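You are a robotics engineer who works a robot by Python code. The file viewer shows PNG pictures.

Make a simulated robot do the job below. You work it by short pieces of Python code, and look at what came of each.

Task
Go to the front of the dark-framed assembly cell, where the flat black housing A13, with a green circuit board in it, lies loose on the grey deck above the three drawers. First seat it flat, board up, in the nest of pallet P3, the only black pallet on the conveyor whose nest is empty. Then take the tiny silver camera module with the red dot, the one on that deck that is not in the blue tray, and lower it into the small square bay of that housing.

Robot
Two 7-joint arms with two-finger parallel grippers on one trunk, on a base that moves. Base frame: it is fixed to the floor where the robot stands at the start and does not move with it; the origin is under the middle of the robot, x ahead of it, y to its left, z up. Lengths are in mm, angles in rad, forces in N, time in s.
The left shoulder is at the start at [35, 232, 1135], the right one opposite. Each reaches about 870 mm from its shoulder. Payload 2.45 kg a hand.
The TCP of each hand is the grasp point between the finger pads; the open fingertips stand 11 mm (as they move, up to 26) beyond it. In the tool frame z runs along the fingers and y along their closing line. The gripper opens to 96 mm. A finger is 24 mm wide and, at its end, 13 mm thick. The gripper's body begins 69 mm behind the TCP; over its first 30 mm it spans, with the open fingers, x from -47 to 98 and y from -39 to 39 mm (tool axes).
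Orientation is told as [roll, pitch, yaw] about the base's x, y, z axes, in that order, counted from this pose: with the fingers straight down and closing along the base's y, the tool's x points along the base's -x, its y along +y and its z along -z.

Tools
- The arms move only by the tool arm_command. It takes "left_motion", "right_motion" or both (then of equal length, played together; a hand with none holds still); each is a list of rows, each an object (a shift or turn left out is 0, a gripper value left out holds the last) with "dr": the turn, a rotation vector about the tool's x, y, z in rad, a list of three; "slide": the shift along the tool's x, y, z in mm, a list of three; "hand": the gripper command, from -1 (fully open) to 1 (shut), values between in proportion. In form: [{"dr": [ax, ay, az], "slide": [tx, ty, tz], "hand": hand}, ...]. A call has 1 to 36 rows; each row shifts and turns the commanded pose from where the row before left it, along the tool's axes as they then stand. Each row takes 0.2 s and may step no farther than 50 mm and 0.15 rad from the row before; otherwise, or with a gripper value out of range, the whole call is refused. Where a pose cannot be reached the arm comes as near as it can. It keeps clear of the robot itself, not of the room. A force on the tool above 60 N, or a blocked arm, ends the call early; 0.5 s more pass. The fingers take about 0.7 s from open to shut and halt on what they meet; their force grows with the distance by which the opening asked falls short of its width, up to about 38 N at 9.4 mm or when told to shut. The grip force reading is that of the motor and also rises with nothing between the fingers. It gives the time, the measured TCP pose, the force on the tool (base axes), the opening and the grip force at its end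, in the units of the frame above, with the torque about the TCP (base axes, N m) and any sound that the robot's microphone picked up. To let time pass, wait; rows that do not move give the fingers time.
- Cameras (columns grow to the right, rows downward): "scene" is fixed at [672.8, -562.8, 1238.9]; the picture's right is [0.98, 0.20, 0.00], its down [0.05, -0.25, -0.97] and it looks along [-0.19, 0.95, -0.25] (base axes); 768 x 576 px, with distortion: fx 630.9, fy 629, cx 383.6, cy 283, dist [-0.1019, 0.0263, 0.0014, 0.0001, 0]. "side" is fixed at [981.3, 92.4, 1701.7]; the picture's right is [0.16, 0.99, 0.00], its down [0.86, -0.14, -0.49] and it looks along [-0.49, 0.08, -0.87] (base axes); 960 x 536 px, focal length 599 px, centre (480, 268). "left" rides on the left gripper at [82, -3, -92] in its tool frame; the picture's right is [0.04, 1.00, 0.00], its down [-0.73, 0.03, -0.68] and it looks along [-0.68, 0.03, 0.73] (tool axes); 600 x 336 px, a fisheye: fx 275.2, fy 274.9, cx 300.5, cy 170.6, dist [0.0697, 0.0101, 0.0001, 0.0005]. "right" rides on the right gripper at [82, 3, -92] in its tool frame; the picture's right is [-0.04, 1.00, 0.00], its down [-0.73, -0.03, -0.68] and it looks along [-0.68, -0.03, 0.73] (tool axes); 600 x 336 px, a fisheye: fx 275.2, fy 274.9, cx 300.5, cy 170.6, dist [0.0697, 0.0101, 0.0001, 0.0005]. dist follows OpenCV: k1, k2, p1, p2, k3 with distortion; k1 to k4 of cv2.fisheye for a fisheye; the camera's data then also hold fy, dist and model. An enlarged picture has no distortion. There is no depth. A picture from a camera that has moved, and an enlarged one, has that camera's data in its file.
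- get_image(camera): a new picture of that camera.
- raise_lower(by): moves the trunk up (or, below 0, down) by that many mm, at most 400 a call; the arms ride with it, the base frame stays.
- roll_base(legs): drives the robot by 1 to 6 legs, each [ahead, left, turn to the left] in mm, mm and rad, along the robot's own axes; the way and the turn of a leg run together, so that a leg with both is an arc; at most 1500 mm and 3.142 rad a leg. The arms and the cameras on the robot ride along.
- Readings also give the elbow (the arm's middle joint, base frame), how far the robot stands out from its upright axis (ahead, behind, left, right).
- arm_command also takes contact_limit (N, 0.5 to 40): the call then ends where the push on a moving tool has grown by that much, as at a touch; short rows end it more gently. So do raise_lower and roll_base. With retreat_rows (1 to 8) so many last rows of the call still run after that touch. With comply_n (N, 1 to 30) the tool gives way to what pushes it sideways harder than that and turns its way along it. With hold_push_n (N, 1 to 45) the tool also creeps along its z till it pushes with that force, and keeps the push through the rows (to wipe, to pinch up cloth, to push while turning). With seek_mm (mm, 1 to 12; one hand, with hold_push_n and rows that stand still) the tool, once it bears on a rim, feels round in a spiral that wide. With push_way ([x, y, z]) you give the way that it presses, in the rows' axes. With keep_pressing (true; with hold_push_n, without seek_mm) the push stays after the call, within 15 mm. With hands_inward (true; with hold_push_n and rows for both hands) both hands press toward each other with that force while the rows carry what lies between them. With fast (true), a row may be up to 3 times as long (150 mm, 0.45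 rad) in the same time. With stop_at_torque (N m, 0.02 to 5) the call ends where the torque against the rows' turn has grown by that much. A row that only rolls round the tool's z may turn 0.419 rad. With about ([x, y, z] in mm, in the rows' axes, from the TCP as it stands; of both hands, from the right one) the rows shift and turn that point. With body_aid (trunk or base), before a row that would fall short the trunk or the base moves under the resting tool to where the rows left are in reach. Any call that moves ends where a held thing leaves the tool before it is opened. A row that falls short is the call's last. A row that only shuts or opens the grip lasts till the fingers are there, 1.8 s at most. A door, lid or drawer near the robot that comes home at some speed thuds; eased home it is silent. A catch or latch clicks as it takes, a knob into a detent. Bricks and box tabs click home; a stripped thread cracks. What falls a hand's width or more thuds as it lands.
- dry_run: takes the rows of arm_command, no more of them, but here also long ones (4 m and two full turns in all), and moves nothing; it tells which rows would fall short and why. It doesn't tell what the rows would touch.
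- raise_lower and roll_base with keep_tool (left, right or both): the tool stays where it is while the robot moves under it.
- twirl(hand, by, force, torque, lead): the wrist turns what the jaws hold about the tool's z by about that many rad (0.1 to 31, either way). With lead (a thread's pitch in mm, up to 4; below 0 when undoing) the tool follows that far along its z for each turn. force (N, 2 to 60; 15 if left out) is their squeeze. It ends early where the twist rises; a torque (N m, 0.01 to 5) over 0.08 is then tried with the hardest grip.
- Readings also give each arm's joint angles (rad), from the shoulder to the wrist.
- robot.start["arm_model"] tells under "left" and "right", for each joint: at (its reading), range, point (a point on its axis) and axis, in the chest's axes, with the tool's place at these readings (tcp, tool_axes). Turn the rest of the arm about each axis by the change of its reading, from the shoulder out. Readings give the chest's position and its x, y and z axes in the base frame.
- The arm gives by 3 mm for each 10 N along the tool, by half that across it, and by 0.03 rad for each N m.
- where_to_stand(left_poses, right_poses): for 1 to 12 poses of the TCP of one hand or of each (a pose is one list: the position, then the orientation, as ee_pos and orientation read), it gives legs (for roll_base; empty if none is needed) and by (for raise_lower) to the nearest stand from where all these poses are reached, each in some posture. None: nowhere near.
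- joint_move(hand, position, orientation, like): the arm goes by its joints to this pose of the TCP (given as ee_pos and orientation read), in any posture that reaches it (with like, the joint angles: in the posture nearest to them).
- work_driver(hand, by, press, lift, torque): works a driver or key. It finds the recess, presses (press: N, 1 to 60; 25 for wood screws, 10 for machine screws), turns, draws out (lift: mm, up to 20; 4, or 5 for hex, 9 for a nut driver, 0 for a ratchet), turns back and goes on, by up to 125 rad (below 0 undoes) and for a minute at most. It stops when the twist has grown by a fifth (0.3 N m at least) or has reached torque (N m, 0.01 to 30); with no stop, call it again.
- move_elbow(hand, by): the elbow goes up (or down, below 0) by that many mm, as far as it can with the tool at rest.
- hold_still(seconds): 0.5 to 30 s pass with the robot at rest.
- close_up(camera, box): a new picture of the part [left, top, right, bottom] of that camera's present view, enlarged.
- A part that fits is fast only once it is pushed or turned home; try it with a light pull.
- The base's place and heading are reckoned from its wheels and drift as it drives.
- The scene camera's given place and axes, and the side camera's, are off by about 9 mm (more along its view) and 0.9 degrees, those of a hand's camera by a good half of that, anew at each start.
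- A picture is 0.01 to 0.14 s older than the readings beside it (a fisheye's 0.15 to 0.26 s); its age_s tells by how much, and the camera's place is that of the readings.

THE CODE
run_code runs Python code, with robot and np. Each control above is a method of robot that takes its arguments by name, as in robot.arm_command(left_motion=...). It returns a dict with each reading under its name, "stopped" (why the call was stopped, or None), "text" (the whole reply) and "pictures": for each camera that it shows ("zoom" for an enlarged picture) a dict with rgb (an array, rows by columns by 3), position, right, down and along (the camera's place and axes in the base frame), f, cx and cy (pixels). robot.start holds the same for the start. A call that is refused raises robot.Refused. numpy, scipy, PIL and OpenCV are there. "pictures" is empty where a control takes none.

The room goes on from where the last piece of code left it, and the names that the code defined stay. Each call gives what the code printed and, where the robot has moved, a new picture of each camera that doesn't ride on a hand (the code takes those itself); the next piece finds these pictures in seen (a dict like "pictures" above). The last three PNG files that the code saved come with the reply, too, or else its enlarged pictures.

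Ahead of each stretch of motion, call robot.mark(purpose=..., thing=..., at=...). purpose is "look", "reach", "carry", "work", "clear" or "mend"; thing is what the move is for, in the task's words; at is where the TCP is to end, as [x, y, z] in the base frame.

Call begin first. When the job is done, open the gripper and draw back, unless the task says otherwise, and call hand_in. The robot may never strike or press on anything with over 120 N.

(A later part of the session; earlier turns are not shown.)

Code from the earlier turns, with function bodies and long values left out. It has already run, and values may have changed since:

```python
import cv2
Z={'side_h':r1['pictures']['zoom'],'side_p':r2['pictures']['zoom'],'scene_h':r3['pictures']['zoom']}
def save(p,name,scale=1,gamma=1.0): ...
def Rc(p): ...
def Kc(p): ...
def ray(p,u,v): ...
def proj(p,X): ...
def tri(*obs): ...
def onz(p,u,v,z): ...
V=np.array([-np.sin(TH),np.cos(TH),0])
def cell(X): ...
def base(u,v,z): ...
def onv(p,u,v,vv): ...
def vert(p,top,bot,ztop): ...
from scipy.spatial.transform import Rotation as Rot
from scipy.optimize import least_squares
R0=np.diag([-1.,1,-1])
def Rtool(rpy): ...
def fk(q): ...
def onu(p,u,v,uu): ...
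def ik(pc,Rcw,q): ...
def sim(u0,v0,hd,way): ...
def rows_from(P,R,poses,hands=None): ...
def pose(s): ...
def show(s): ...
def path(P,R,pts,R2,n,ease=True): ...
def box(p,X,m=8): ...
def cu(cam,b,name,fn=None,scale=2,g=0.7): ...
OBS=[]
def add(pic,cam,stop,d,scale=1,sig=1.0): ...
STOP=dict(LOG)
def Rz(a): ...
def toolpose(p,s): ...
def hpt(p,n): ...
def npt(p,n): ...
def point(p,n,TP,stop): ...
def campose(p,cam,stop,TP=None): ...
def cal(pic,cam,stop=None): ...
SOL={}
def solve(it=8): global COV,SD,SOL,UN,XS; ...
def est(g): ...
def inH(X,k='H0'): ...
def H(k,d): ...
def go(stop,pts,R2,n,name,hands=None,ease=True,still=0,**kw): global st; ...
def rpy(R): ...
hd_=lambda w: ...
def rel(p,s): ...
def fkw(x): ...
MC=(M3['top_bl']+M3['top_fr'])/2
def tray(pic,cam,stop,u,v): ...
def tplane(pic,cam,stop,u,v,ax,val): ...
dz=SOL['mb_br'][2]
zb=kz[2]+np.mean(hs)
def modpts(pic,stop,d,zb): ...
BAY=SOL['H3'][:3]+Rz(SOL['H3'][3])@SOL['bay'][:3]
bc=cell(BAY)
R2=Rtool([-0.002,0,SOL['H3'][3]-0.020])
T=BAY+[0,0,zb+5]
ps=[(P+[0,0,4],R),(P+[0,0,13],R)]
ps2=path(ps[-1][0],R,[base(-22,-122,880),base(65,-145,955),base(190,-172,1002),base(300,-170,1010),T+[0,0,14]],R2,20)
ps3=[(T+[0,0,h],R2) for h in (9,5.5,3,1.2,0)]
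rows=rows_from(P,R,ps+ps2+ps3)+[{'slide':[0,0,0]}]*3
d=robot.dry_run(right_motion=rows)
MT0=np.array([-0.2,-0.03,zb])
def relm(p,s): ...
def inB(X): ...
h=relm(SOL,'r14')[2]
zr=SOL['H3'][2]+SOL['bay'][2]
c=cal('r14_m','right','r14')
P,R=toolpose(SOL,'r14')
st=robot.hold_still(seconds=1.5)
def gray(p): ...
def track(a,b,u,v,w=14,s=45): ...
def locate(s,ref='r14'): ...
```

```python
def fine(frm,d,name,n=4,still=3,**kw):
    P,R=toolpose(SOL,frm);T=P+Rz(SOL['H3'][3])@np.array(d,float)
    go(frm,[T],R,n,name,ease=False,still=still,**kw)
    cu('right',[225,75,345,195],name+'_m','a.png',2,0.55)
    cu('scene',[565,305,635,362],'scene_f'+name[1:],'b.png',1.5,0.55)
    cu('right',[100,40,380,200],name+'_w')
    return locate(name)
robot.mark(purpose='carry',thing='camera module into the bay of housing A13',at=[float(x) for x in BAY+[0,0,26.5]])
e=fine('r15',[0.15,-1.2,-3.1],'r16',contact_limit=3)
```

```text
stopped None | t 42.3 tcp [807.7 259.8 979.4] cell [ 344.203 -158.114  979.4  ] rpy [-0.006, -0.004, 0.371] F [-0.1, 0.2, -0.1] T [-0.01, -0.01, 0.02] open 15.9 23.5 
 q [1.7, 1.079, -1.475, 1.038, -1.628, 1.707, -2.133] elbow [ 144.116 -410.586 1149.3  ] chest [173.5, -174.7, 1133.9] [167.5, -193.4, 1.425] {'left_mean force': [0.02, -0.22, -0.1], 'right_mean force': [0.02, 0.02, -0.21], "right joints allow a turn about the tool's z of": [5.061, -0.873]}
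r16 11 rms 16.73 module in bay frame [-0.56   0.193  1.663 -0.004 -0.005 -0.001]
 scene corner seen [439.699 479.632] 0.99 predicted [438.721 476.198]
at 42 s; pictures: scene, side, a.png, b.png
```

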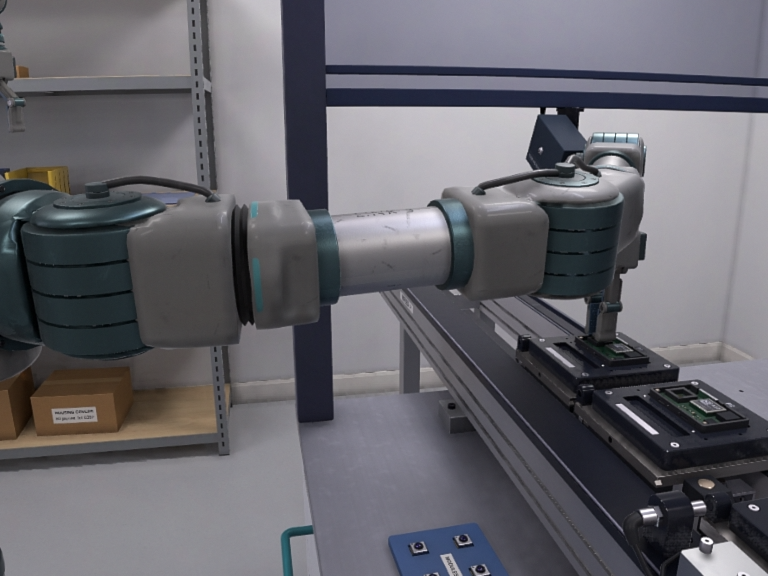

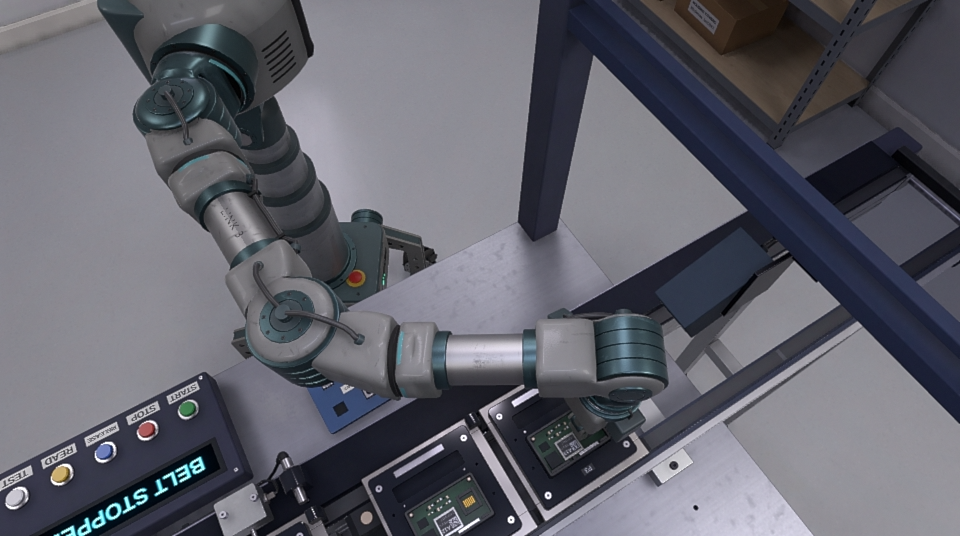

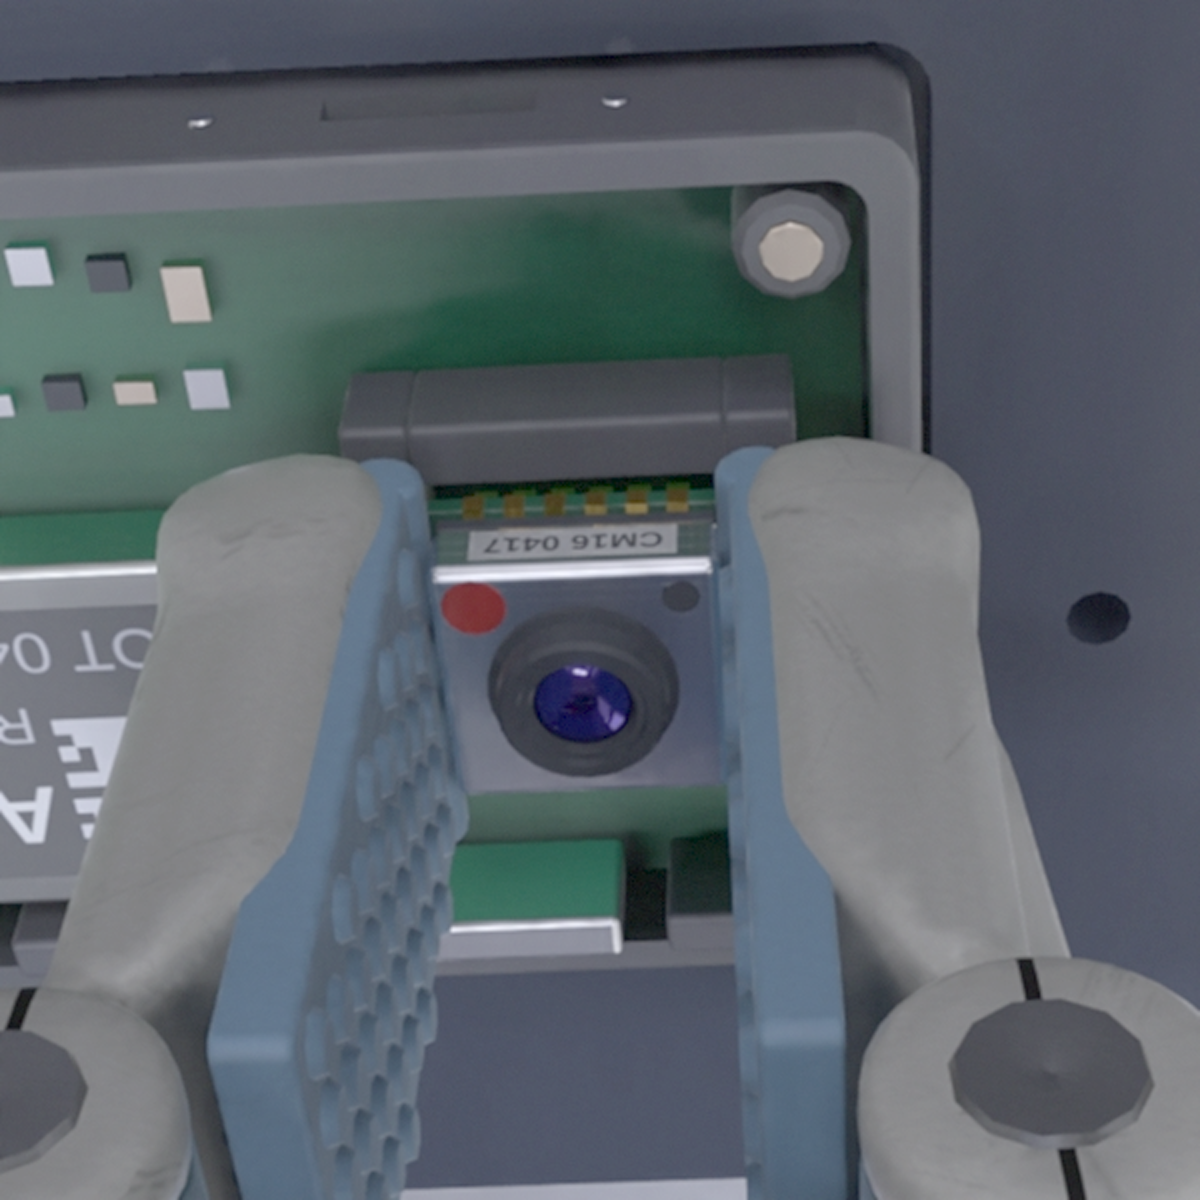

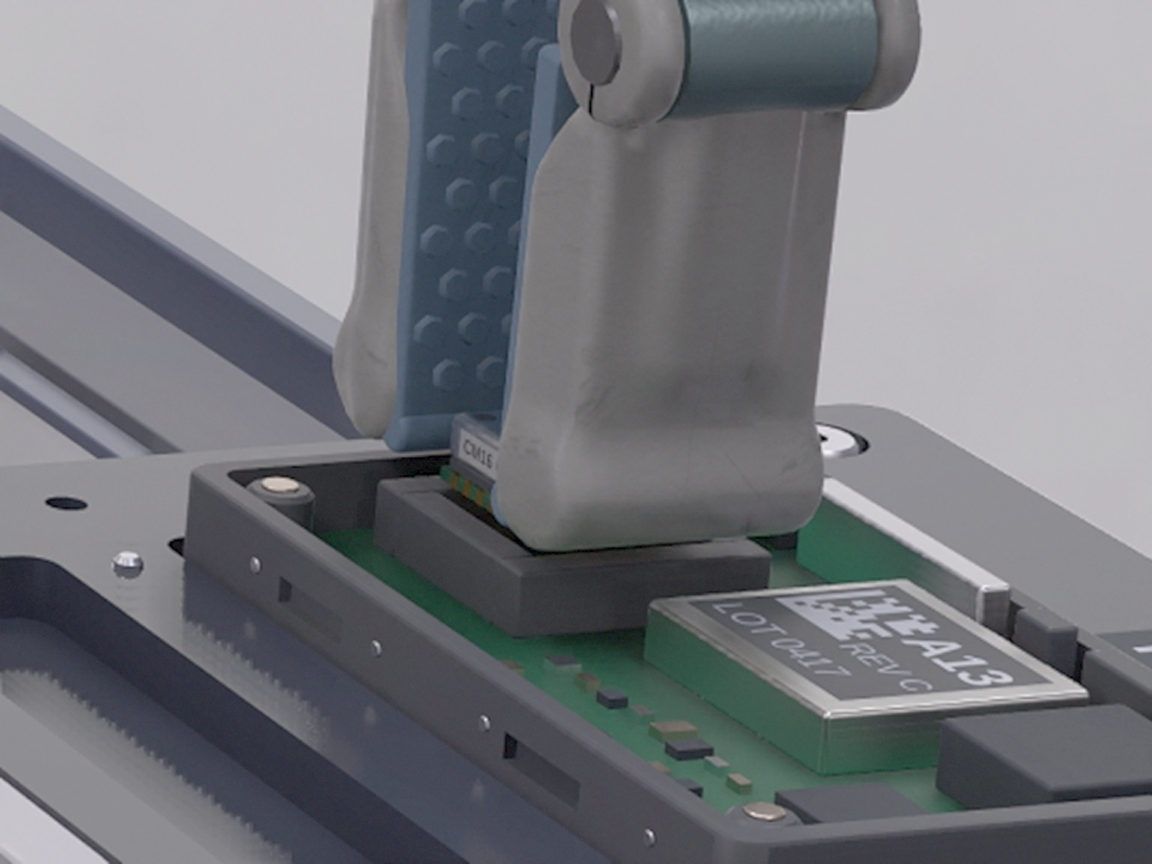

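```python
def steps(frm,ds,name,still=3,**kw):
    global st
    P,R=toolpose(SOL,frm)
    rows=[{'slide':[float(x) for x in R.T@Rz(SOL['H3'][3])@np.array(d,float)]} for d in ds]+[{'slide':[0,0,0]}]*still
    st=robot.arm_command(right_motion=rows,**kw);show(st);STOP[name]=st
    cu('right',[225,75,345,195],name+'_m','a.png',2,0.55)
    cu('scene',[565,305,635,362],'scene_f'+name[1:],'b.png',1.5,0.55)
    cu('right',[100,40,380,200],name+'_w')
    return locate(name)
robot.mark(purpose='carry',thing='camera module into the bay of housing A13',at=[float(x) for x in BAY+[0,0,26.5]])
e=steps('r16',[[0.4,-0.15,-0.3],[0.2,-0.05,-0.4],[0,0,-0.7],[0,0,-0.9],[0,0,-0.9],[0,0,-0.9]],'r17',contact_limit=2.5)
```

```text
stopped None | t 44.3 tcp [807.1 258.7 975. ] cell [ 343.233 -158.908  975.   ] rpy [-0.006, -0.004, 0.371] F [0.6, 0.6, 0.8] T [0.03, 0.01, 0.01] open 15.9 23.2 
 q [1.693, 1.08, -1.475, 1.038, -1.628, 1.7, -2.133] elbow [ 143.184 -411.287 1146.5  ] chest [173.5, -174.8, 1134.0] [167.5, -193.4, 1.425] {'left_mean force': [0.09, 0.03, 0.24], 'right_mean force': [0.12, 0.11, 0.99], "right joints allow a turn about the tool's z of": [5.061, -0.873]}
r17 11 rms 17.0 module in bay frame [-0.33  -0.092 -1.217 -0.002 -0.005 -0.001]
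 scene corner seen [440.46  512.393] 1.0 predicted [440.022 507.331]
at 44 s; pictures: scene, side, a.png, b.png
```

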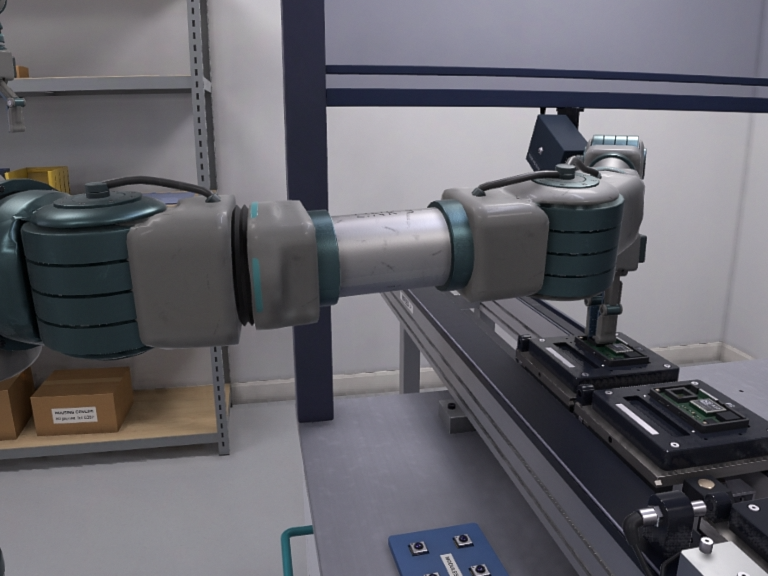

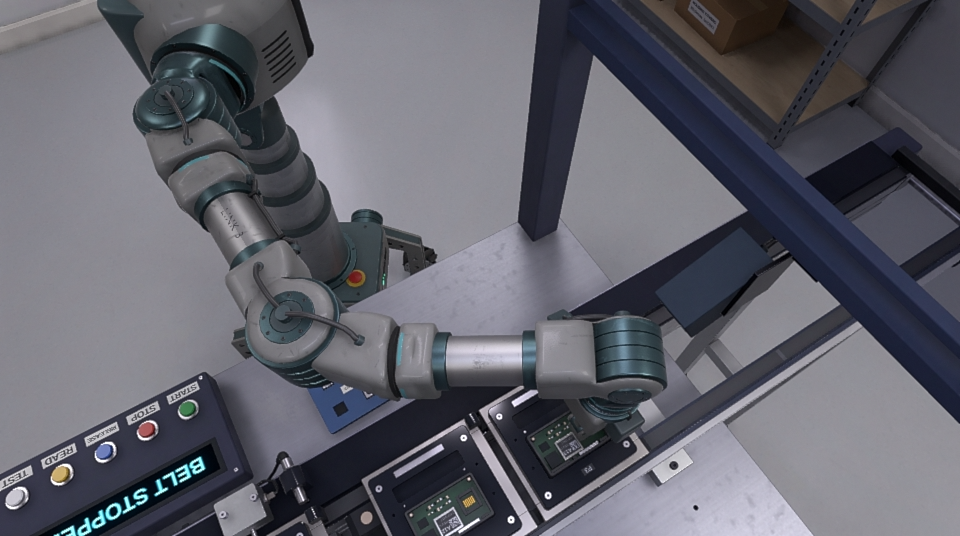

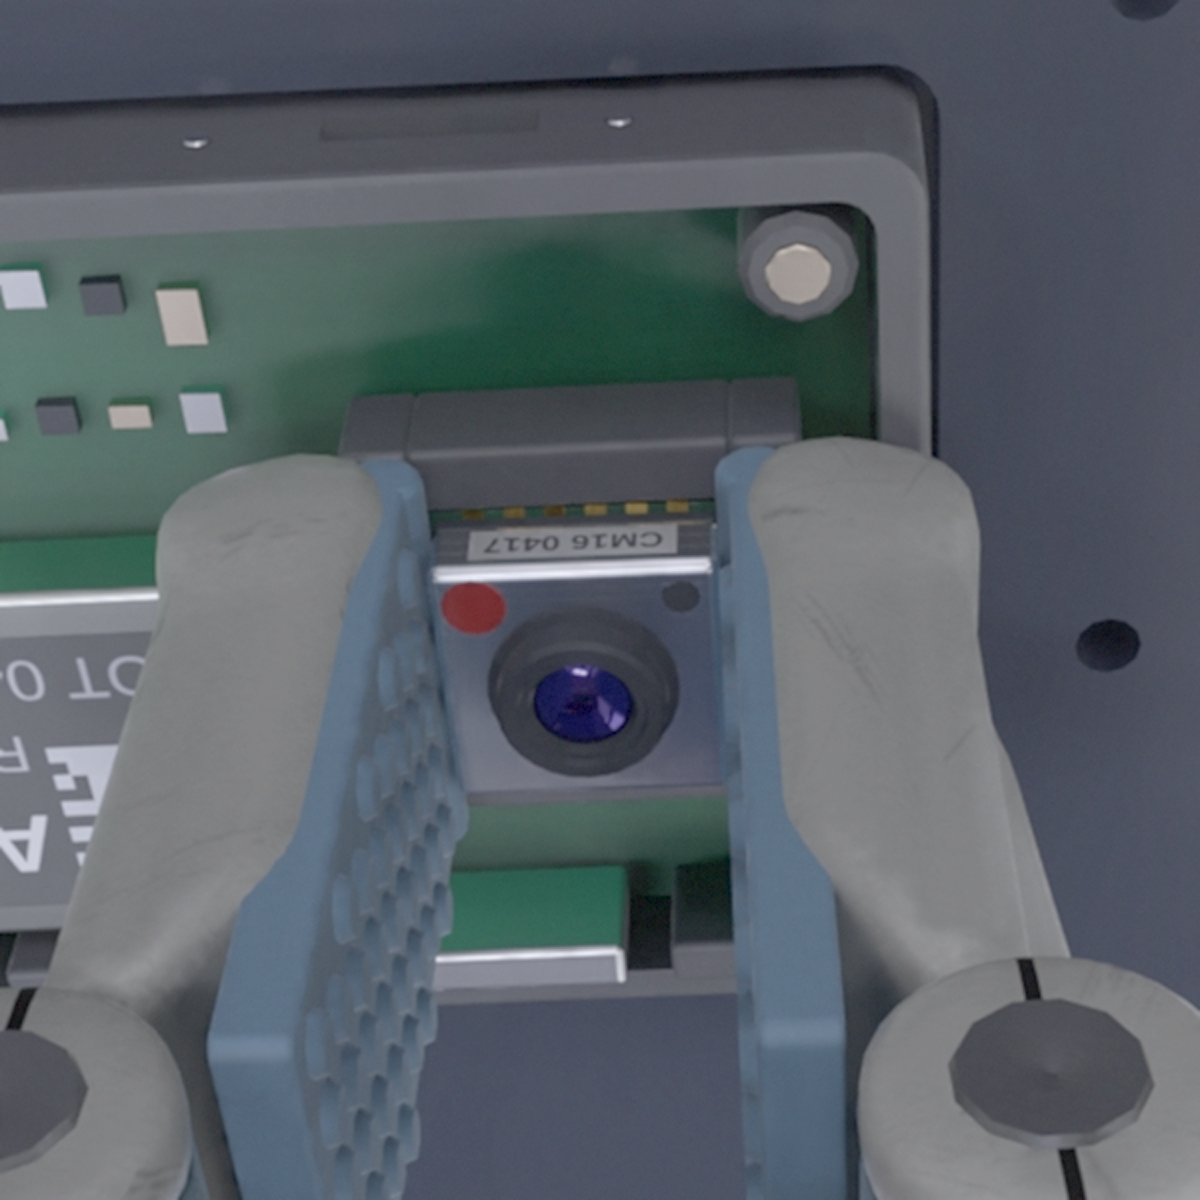

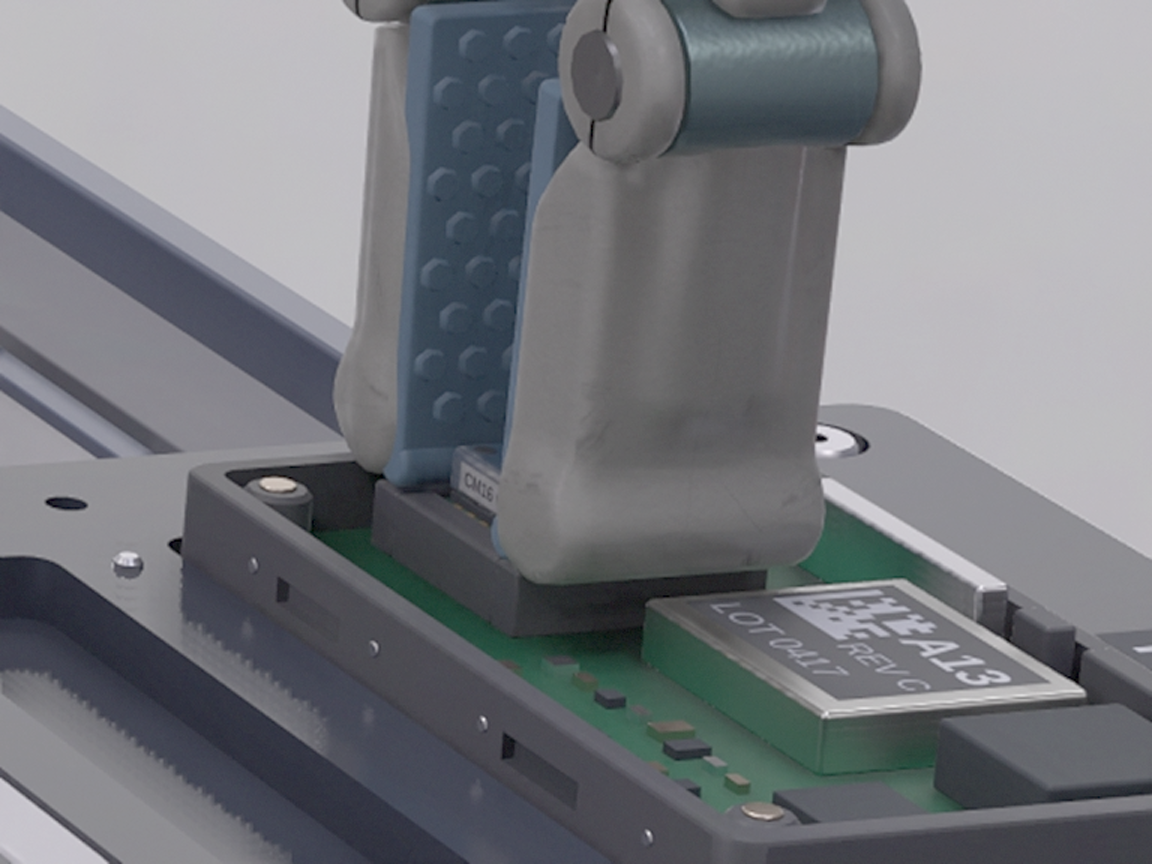

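```python
robot.mark(purpose='carry',thing='camera module into the bay of housing A13',at=[float(x) for x in BAY+[0,0,26.7]])
e=steps('r17',[[0.1,0,-0.6],[0.05,0,-0.6]],'r18',still=2,contact_limit=2.5)
```

```text
stopped stopped in row 4 (right hand): the force on the tool changed by as much as was asked; the commanded pose now lies on the row's line, as far along as the tool got | t 45.6 tcp [807.2 258.6 975. ] cell [ 343.288 -159.038  975.   ] rpy [-0.006, -0.004, 0.371] F [0.2, 0.5, 1.1] T [-0.01, 0.03, -0.01] open 15.9 22.8 
 q [1.693, 1.079, -1.475, 1.038, -1.628, 1.702, -2.135] elbow [ 143.184 -411.287 1146.5  ] chest [173.3, -174.9, 1133.9] [167.5, -193.5, 1.425] {'left_mean force': [-0.13, 0.65, -0.21], 'right_mean force': [1.03, -0.13, 4.22], "right joints allow a turn about the tool's z of": [5.061, -0.873], 'stopped in row 4 (right hand)': "the force on the tool changed by as much as was asked; the commanded pose now lies on the row's line, as far along as the tool got"}
r18 11 rms 17.03 module in bay frame [-0.249 -0.161 -1.366 -0.004 -0.005 -0.001]
 scene corner seen [441.602 512.93 ] 1.0 predicted [441.11  509.255]
at 46 s; pictures: scene, side, a.png, b.png
```

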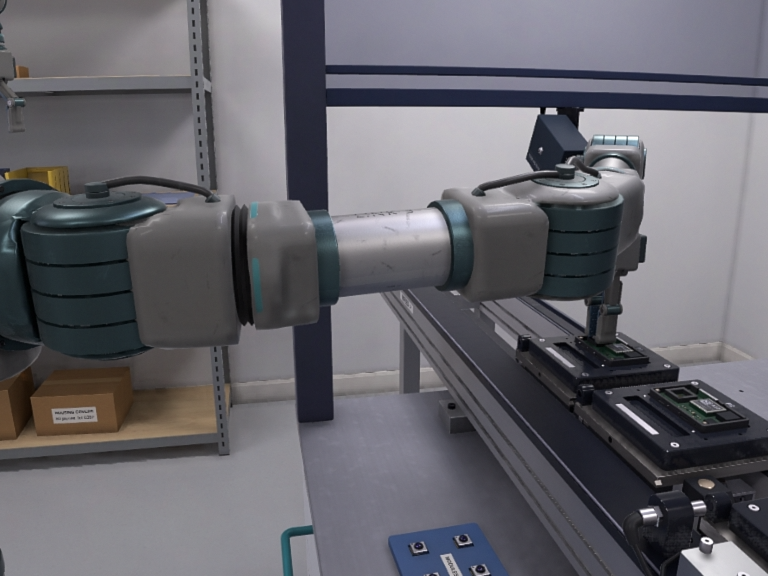

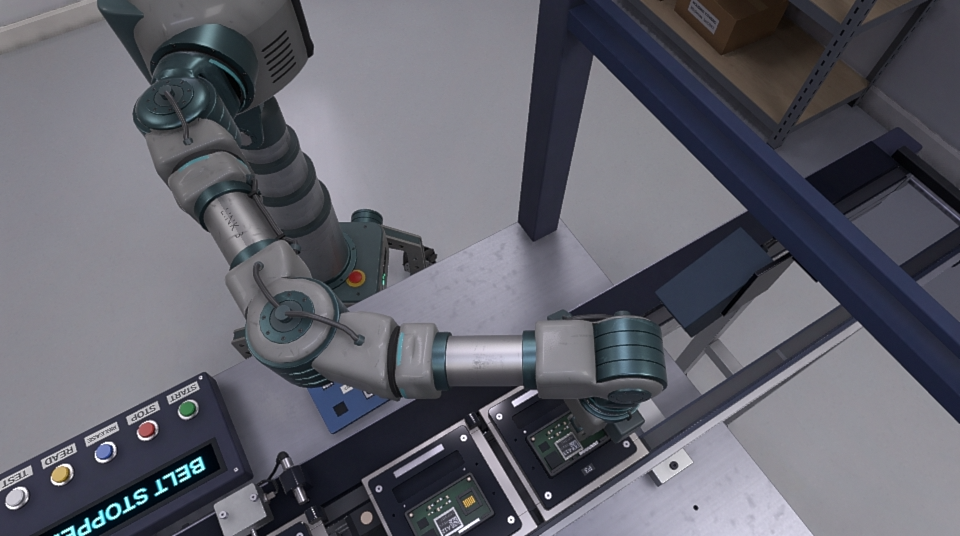

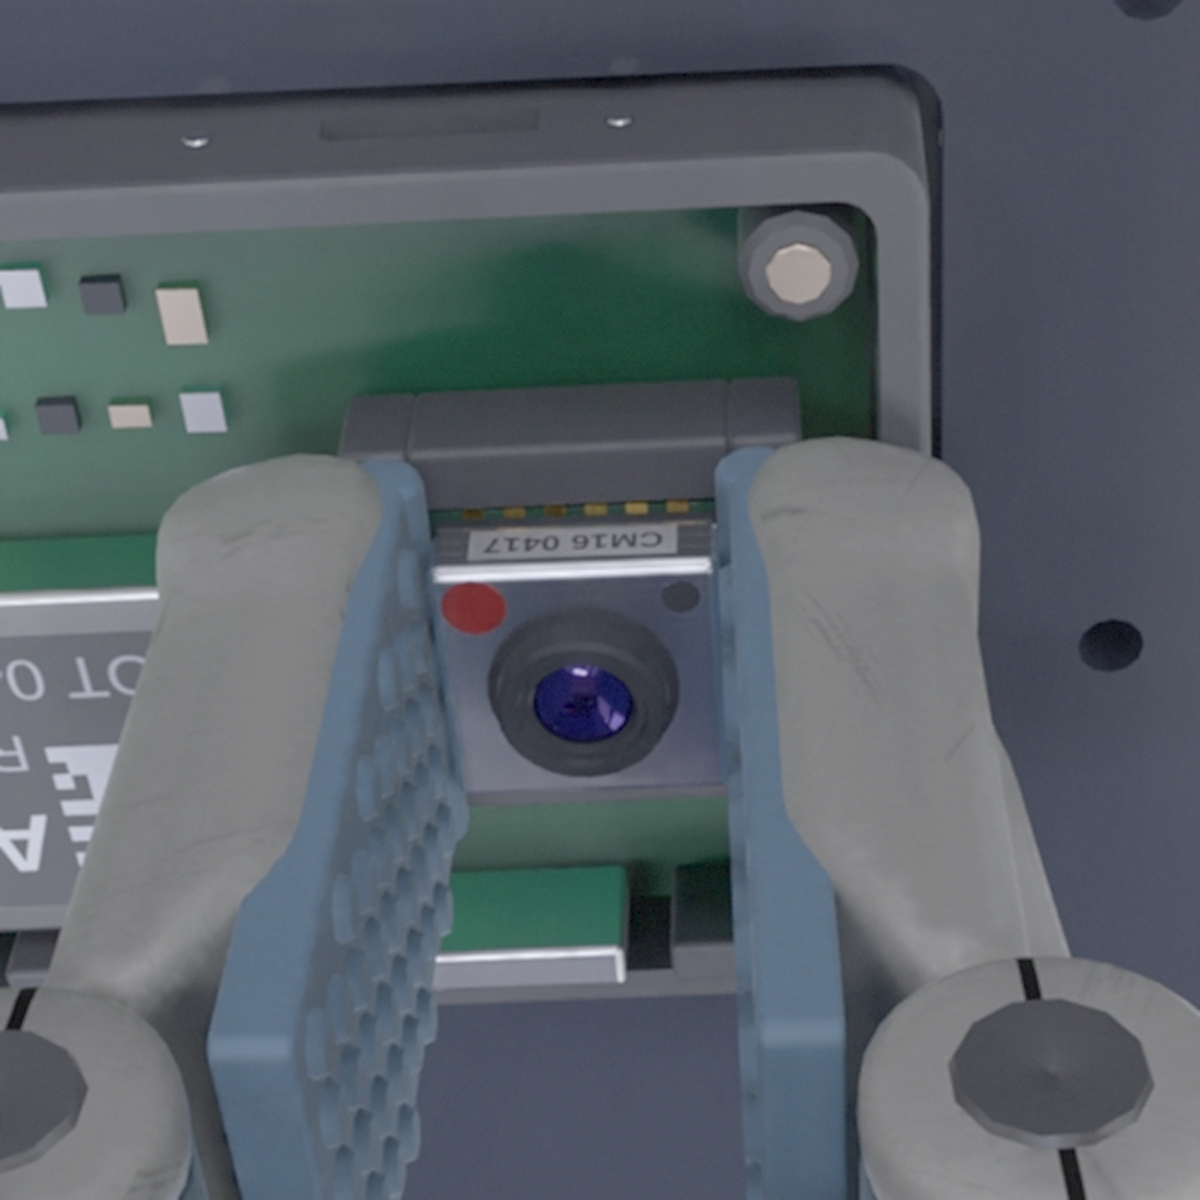

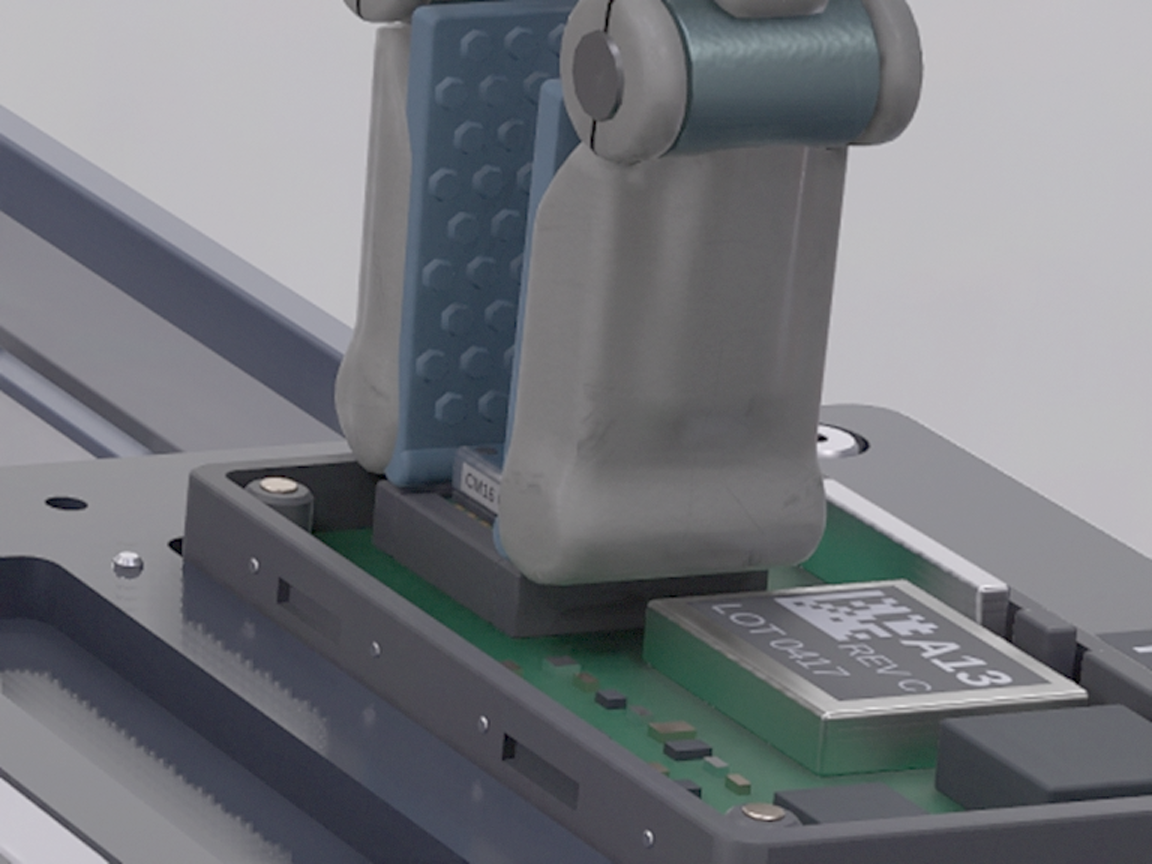

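```python
robot.mark(purpose='clear',thing='camera module in the bay',at=st['right_ee_pos'])
st=robot.arm_command(right_motion=[{'hand':hd_(21)},{'slide':[0,0,0]},{'slide':[0,0,0]}]);show(st);STOP['r19']=st
cu('right',[225,75,345,195],'r19_m','a.png',2,0.55)
cu('scene',[565,305,635,362],'scene_f19','b.png',1.5,0.55)
```

```text
stopped None | t 46.5 tcp [807.5 258.5 975.2] cell [ 343.528 -159.243  975.2  ] rpy [-0.006, -0.002, 0.371] F [0.7, -0.1, 0.0] T [0.04, 0.0, 0.0] open 21.3 0.0 
 q [1.693, 1.079, -1.475, 1.035, -1.628, 1.702, -2.136] elbow [ 143.184 -411.287 1146.5  ] chest [173.5, -174.8, 1134.0] [167.5, -193.4, 1.425] {'left_mean force': [0.03, -0.06, 0.15], 'right_mean force': [-0.09, 0.01, 0.25], "right joints allow a turn about the tool's z of": [5.061, -0.873]}
at 47 s; pictures: scene, side, a.png, b.png
```

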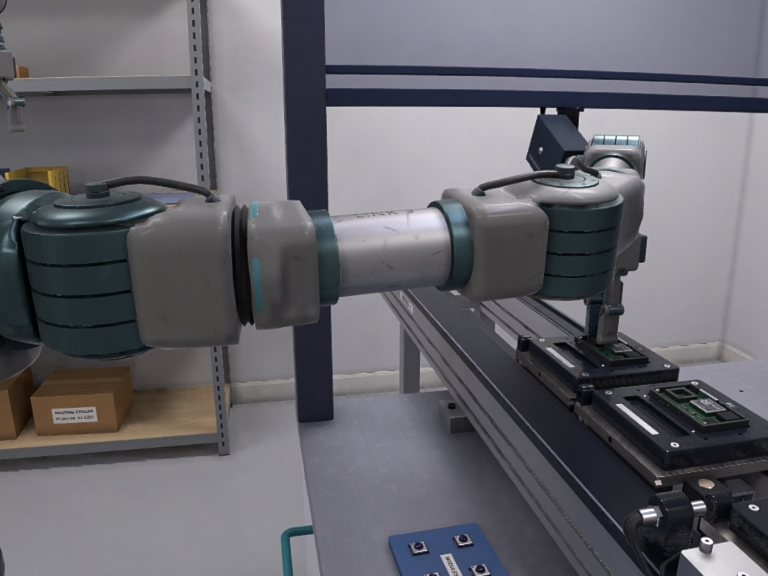

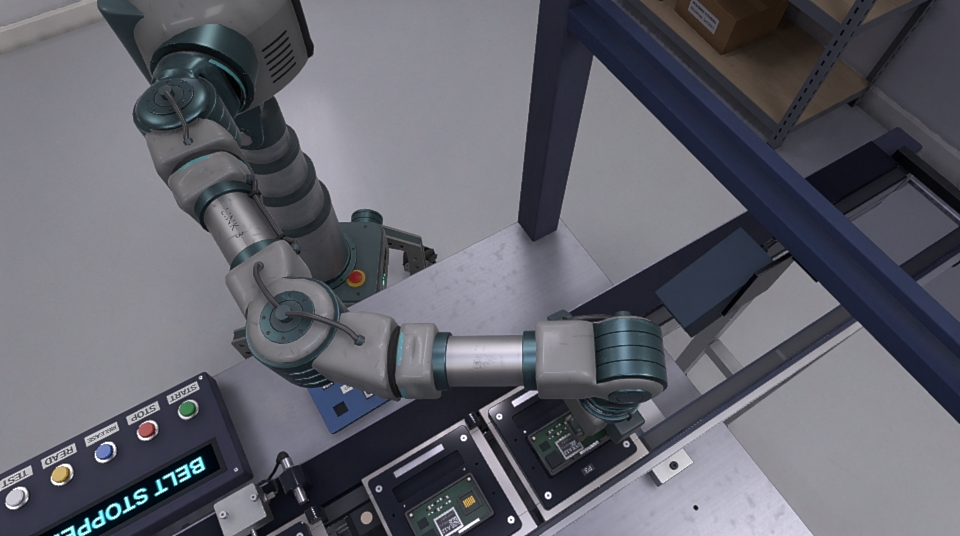

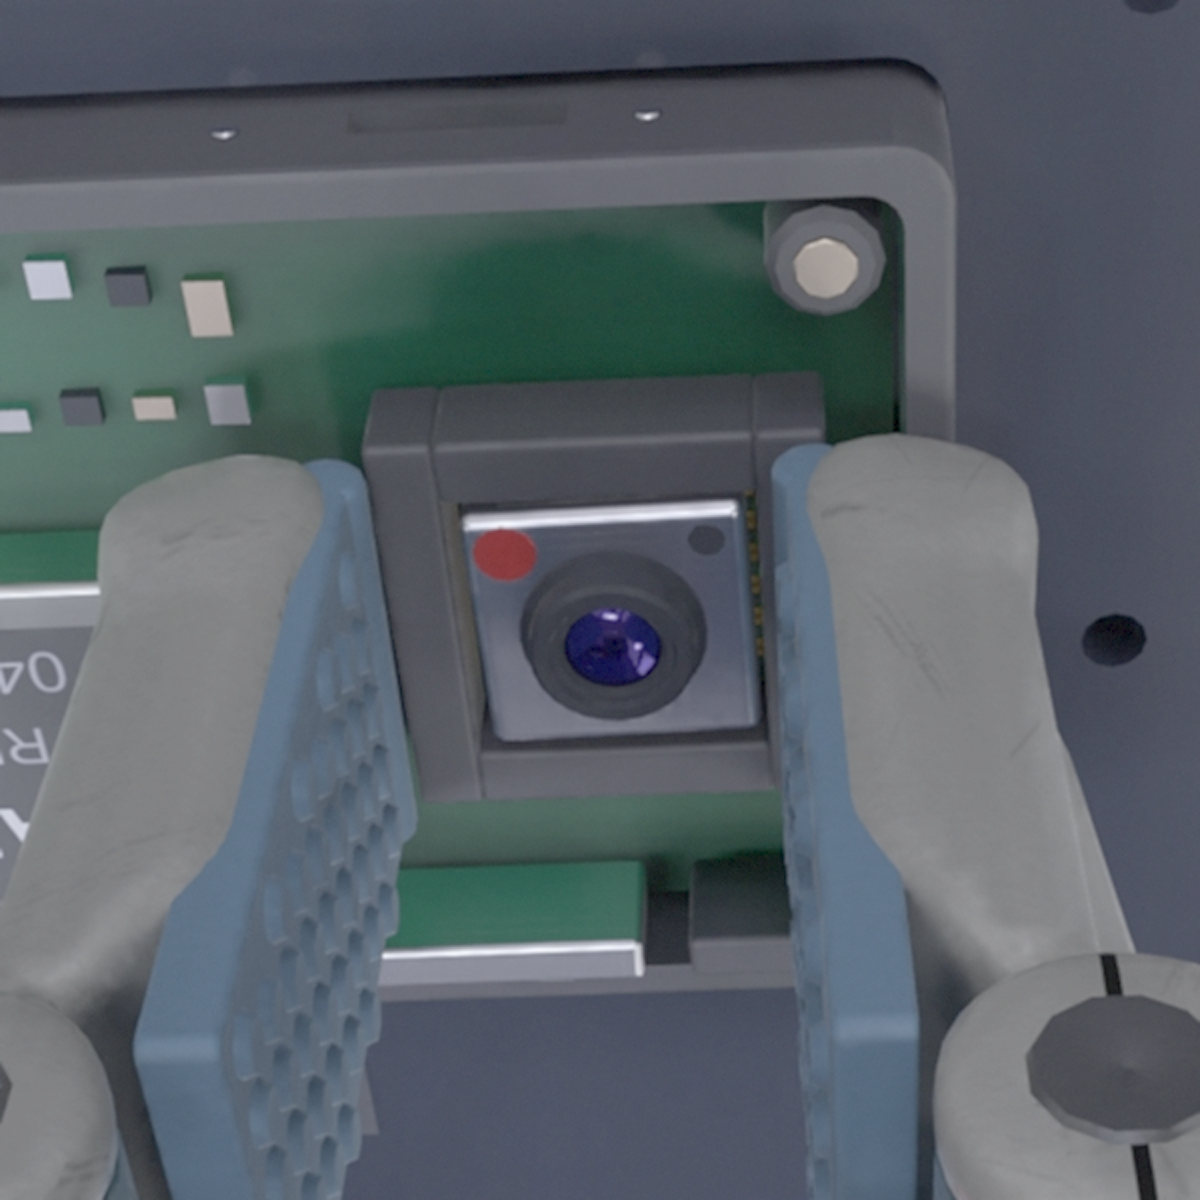

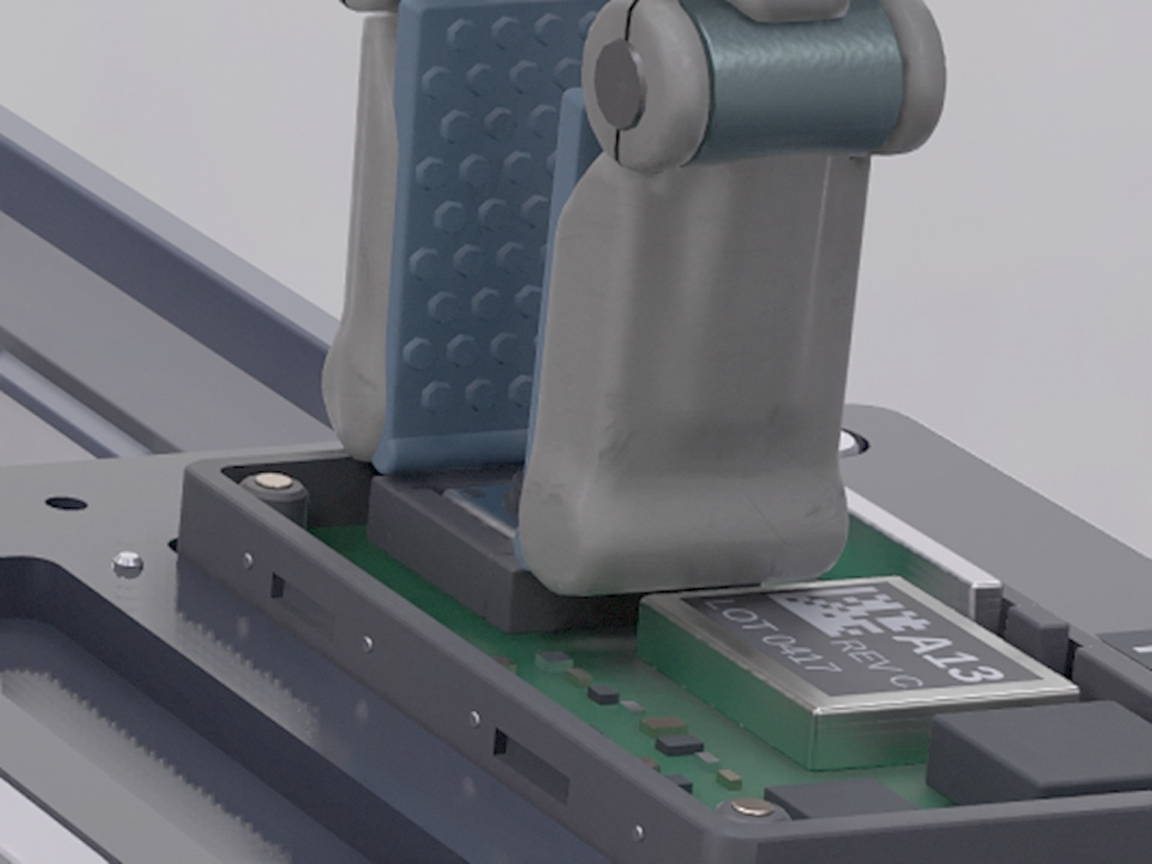

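```python
P,R=pose(st)
ps=[(P+[0,0,3],R),(P+[0,0,9]-0.5*V,R),(P+[0,0,18]-3*V,R)]
T=base(90,-190,1020)
ps2=path(ps[-1][0],R,[base(318,-178,1012),base(220,-190,1020),T],Rtool([0,0,0.25]),11)
hands=[None]*3+[hd_(w) for w in np.interp(np.arange(11),[0,6],[28,96])]
rows=rows_from(P,R,ps+ps2,hands)
print(np.round([cell(p) for p,_ in ps2]).tolist())
d=robot.dry_run(right_motion=rows);print(d['text'])
assert 'every row is in reach' in d['text']
robot.mark(purpose='clear',thing='housing A13 with the camera module',at=[float(x) for x in T])
st=robot.arm_command(right_motion=rows);show(st)
cu('side',[520,395,620,480],'side_end','a.png',1.5,0.6)
cu('scene',[562,315,662,390],'scene_end','b.png',1.5,0.55)
```

```text
[[335.0, -168.0, 1000.0], [321.0, -177.0, 1010.0], [300.0, -184.0, 1018.0], [272.0, -188.0, 1022.0], [239.0, -190.0, 1021.0], [206.0, -190.0, 1019.0], [174.0, -190.0, 1019.0], [145.0, -190.0, 1019.0], [121.0, -190.0, 1019.0], [102.0, -190.0, 1020.0], [90.0, -190.0, 1020.0]]
every row is in reach
stopped None | t 50.5 tcp [ 583.8  135.2 1018. ] cell [  89.875 -189.323 1018.   ] rpy [0.0, 0.001, 0.25] F [0.0, -0.4, -0.2] T [-0.02, 0.03, 0.02] open 96.3 0.0 
 q [1.758, 1.337, -1.398, 2.103, -1.403, 1.798, -1.18] elbow [ 134.513 -500.154 1152.3  ] chest [170.8, -174.4, 1134.8] [167.5, -193.4, 1.425] {"right joints allow a turn about the tool's z of": [4.189, -1.745]}
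at 50 s; pictures: scene, side, a.png, b.png
```

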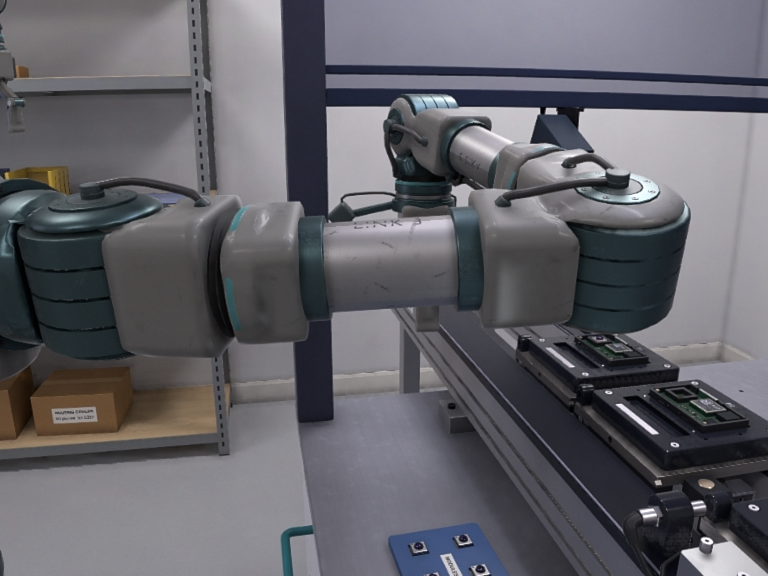

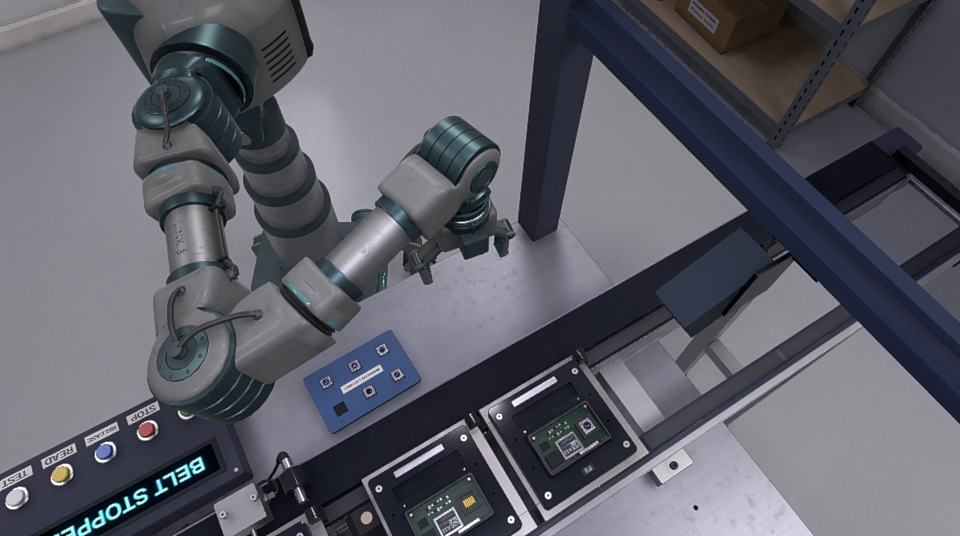

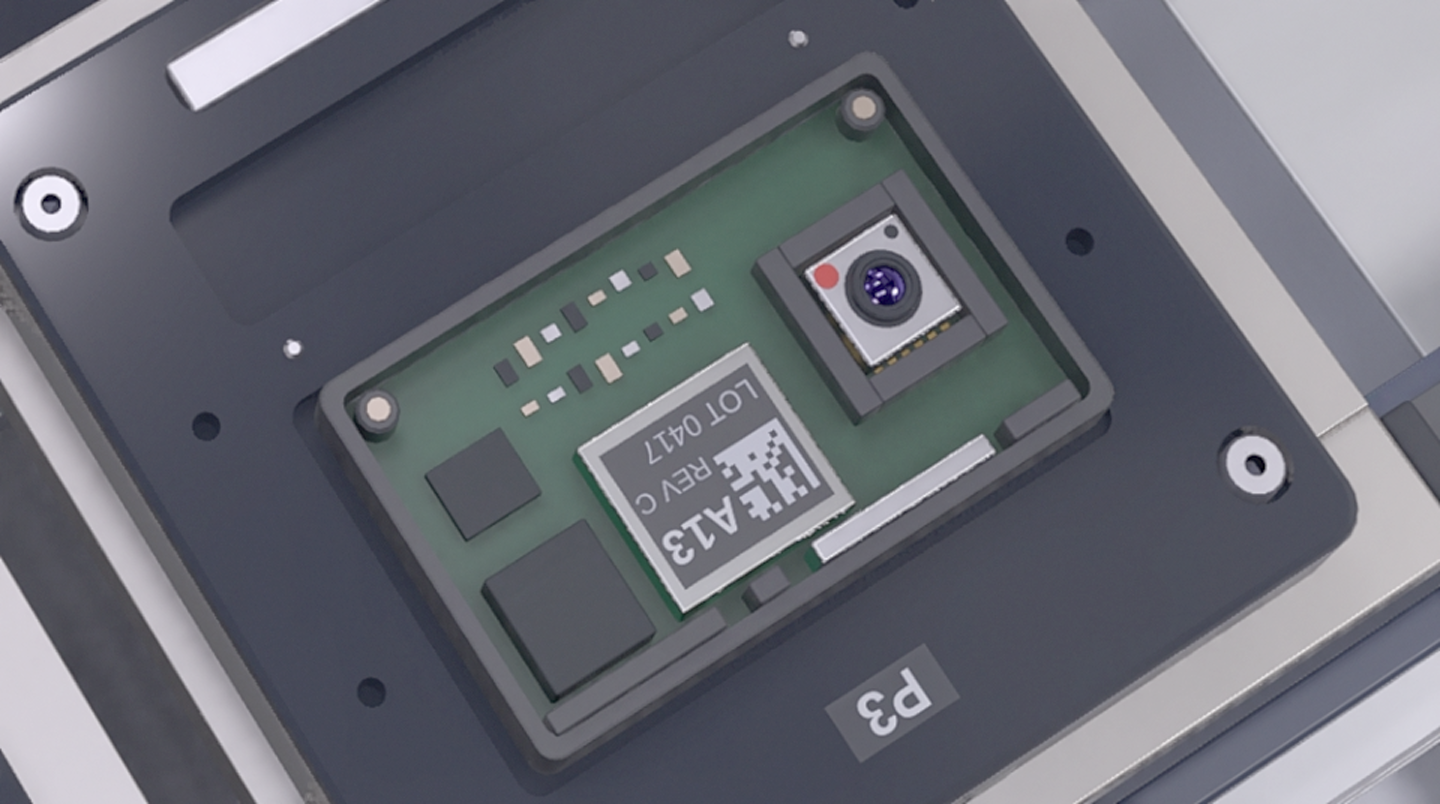

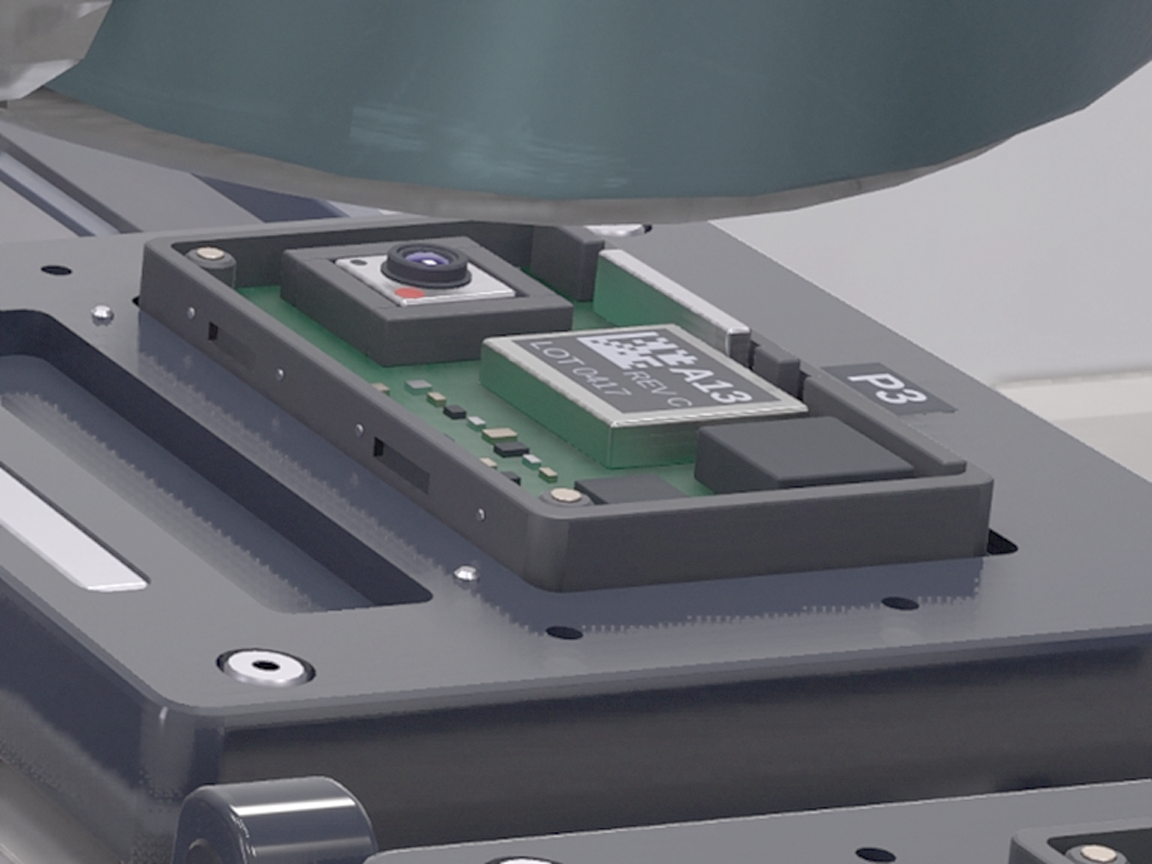

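```python
a,b=cal('side_end','side'),cal('scene_end','scene')
for n,p,q in [('boss1',(378,408),(566,495)),('boss2',(863,107),(211,253)),('sh_br',(684,613),(809,407)),('sh_bl',(855,503),(676,324)),('red',(826,276),(409,293)),('blk',(891,232),(359,262)),('mod_br',(873,367),(515,293))]:
    X,e=tri((a,p[0]/1.5,p[1]/1.5),(b,q[0]/1.5,q[1]/1.5));print(n,inH(X,'N'),e)
```

```text
boss1 [ -8.997 -37.812   7.235] [0.1, 0.1]
boss2 [-8.972 40.8    7.349] [0.0, 0.0]
sh_br [ 33.25  -18.142   6.65 ] [0.0, 0.0]
sh_bl [33.293  9.075  6.685] [0.1, 0.1]
red [ 7.088 23.115  7.4  ] [0.0, 0.0]
blk [ 6.757 34.029  7.416] [0.0, 0.0]
mod_br [20.034 21.537  6.972] [0.1, 0.1]
at 50 s; pictures: none, as the robot has not moved
```

Request:
hand_in()

```text
Handed in.
```

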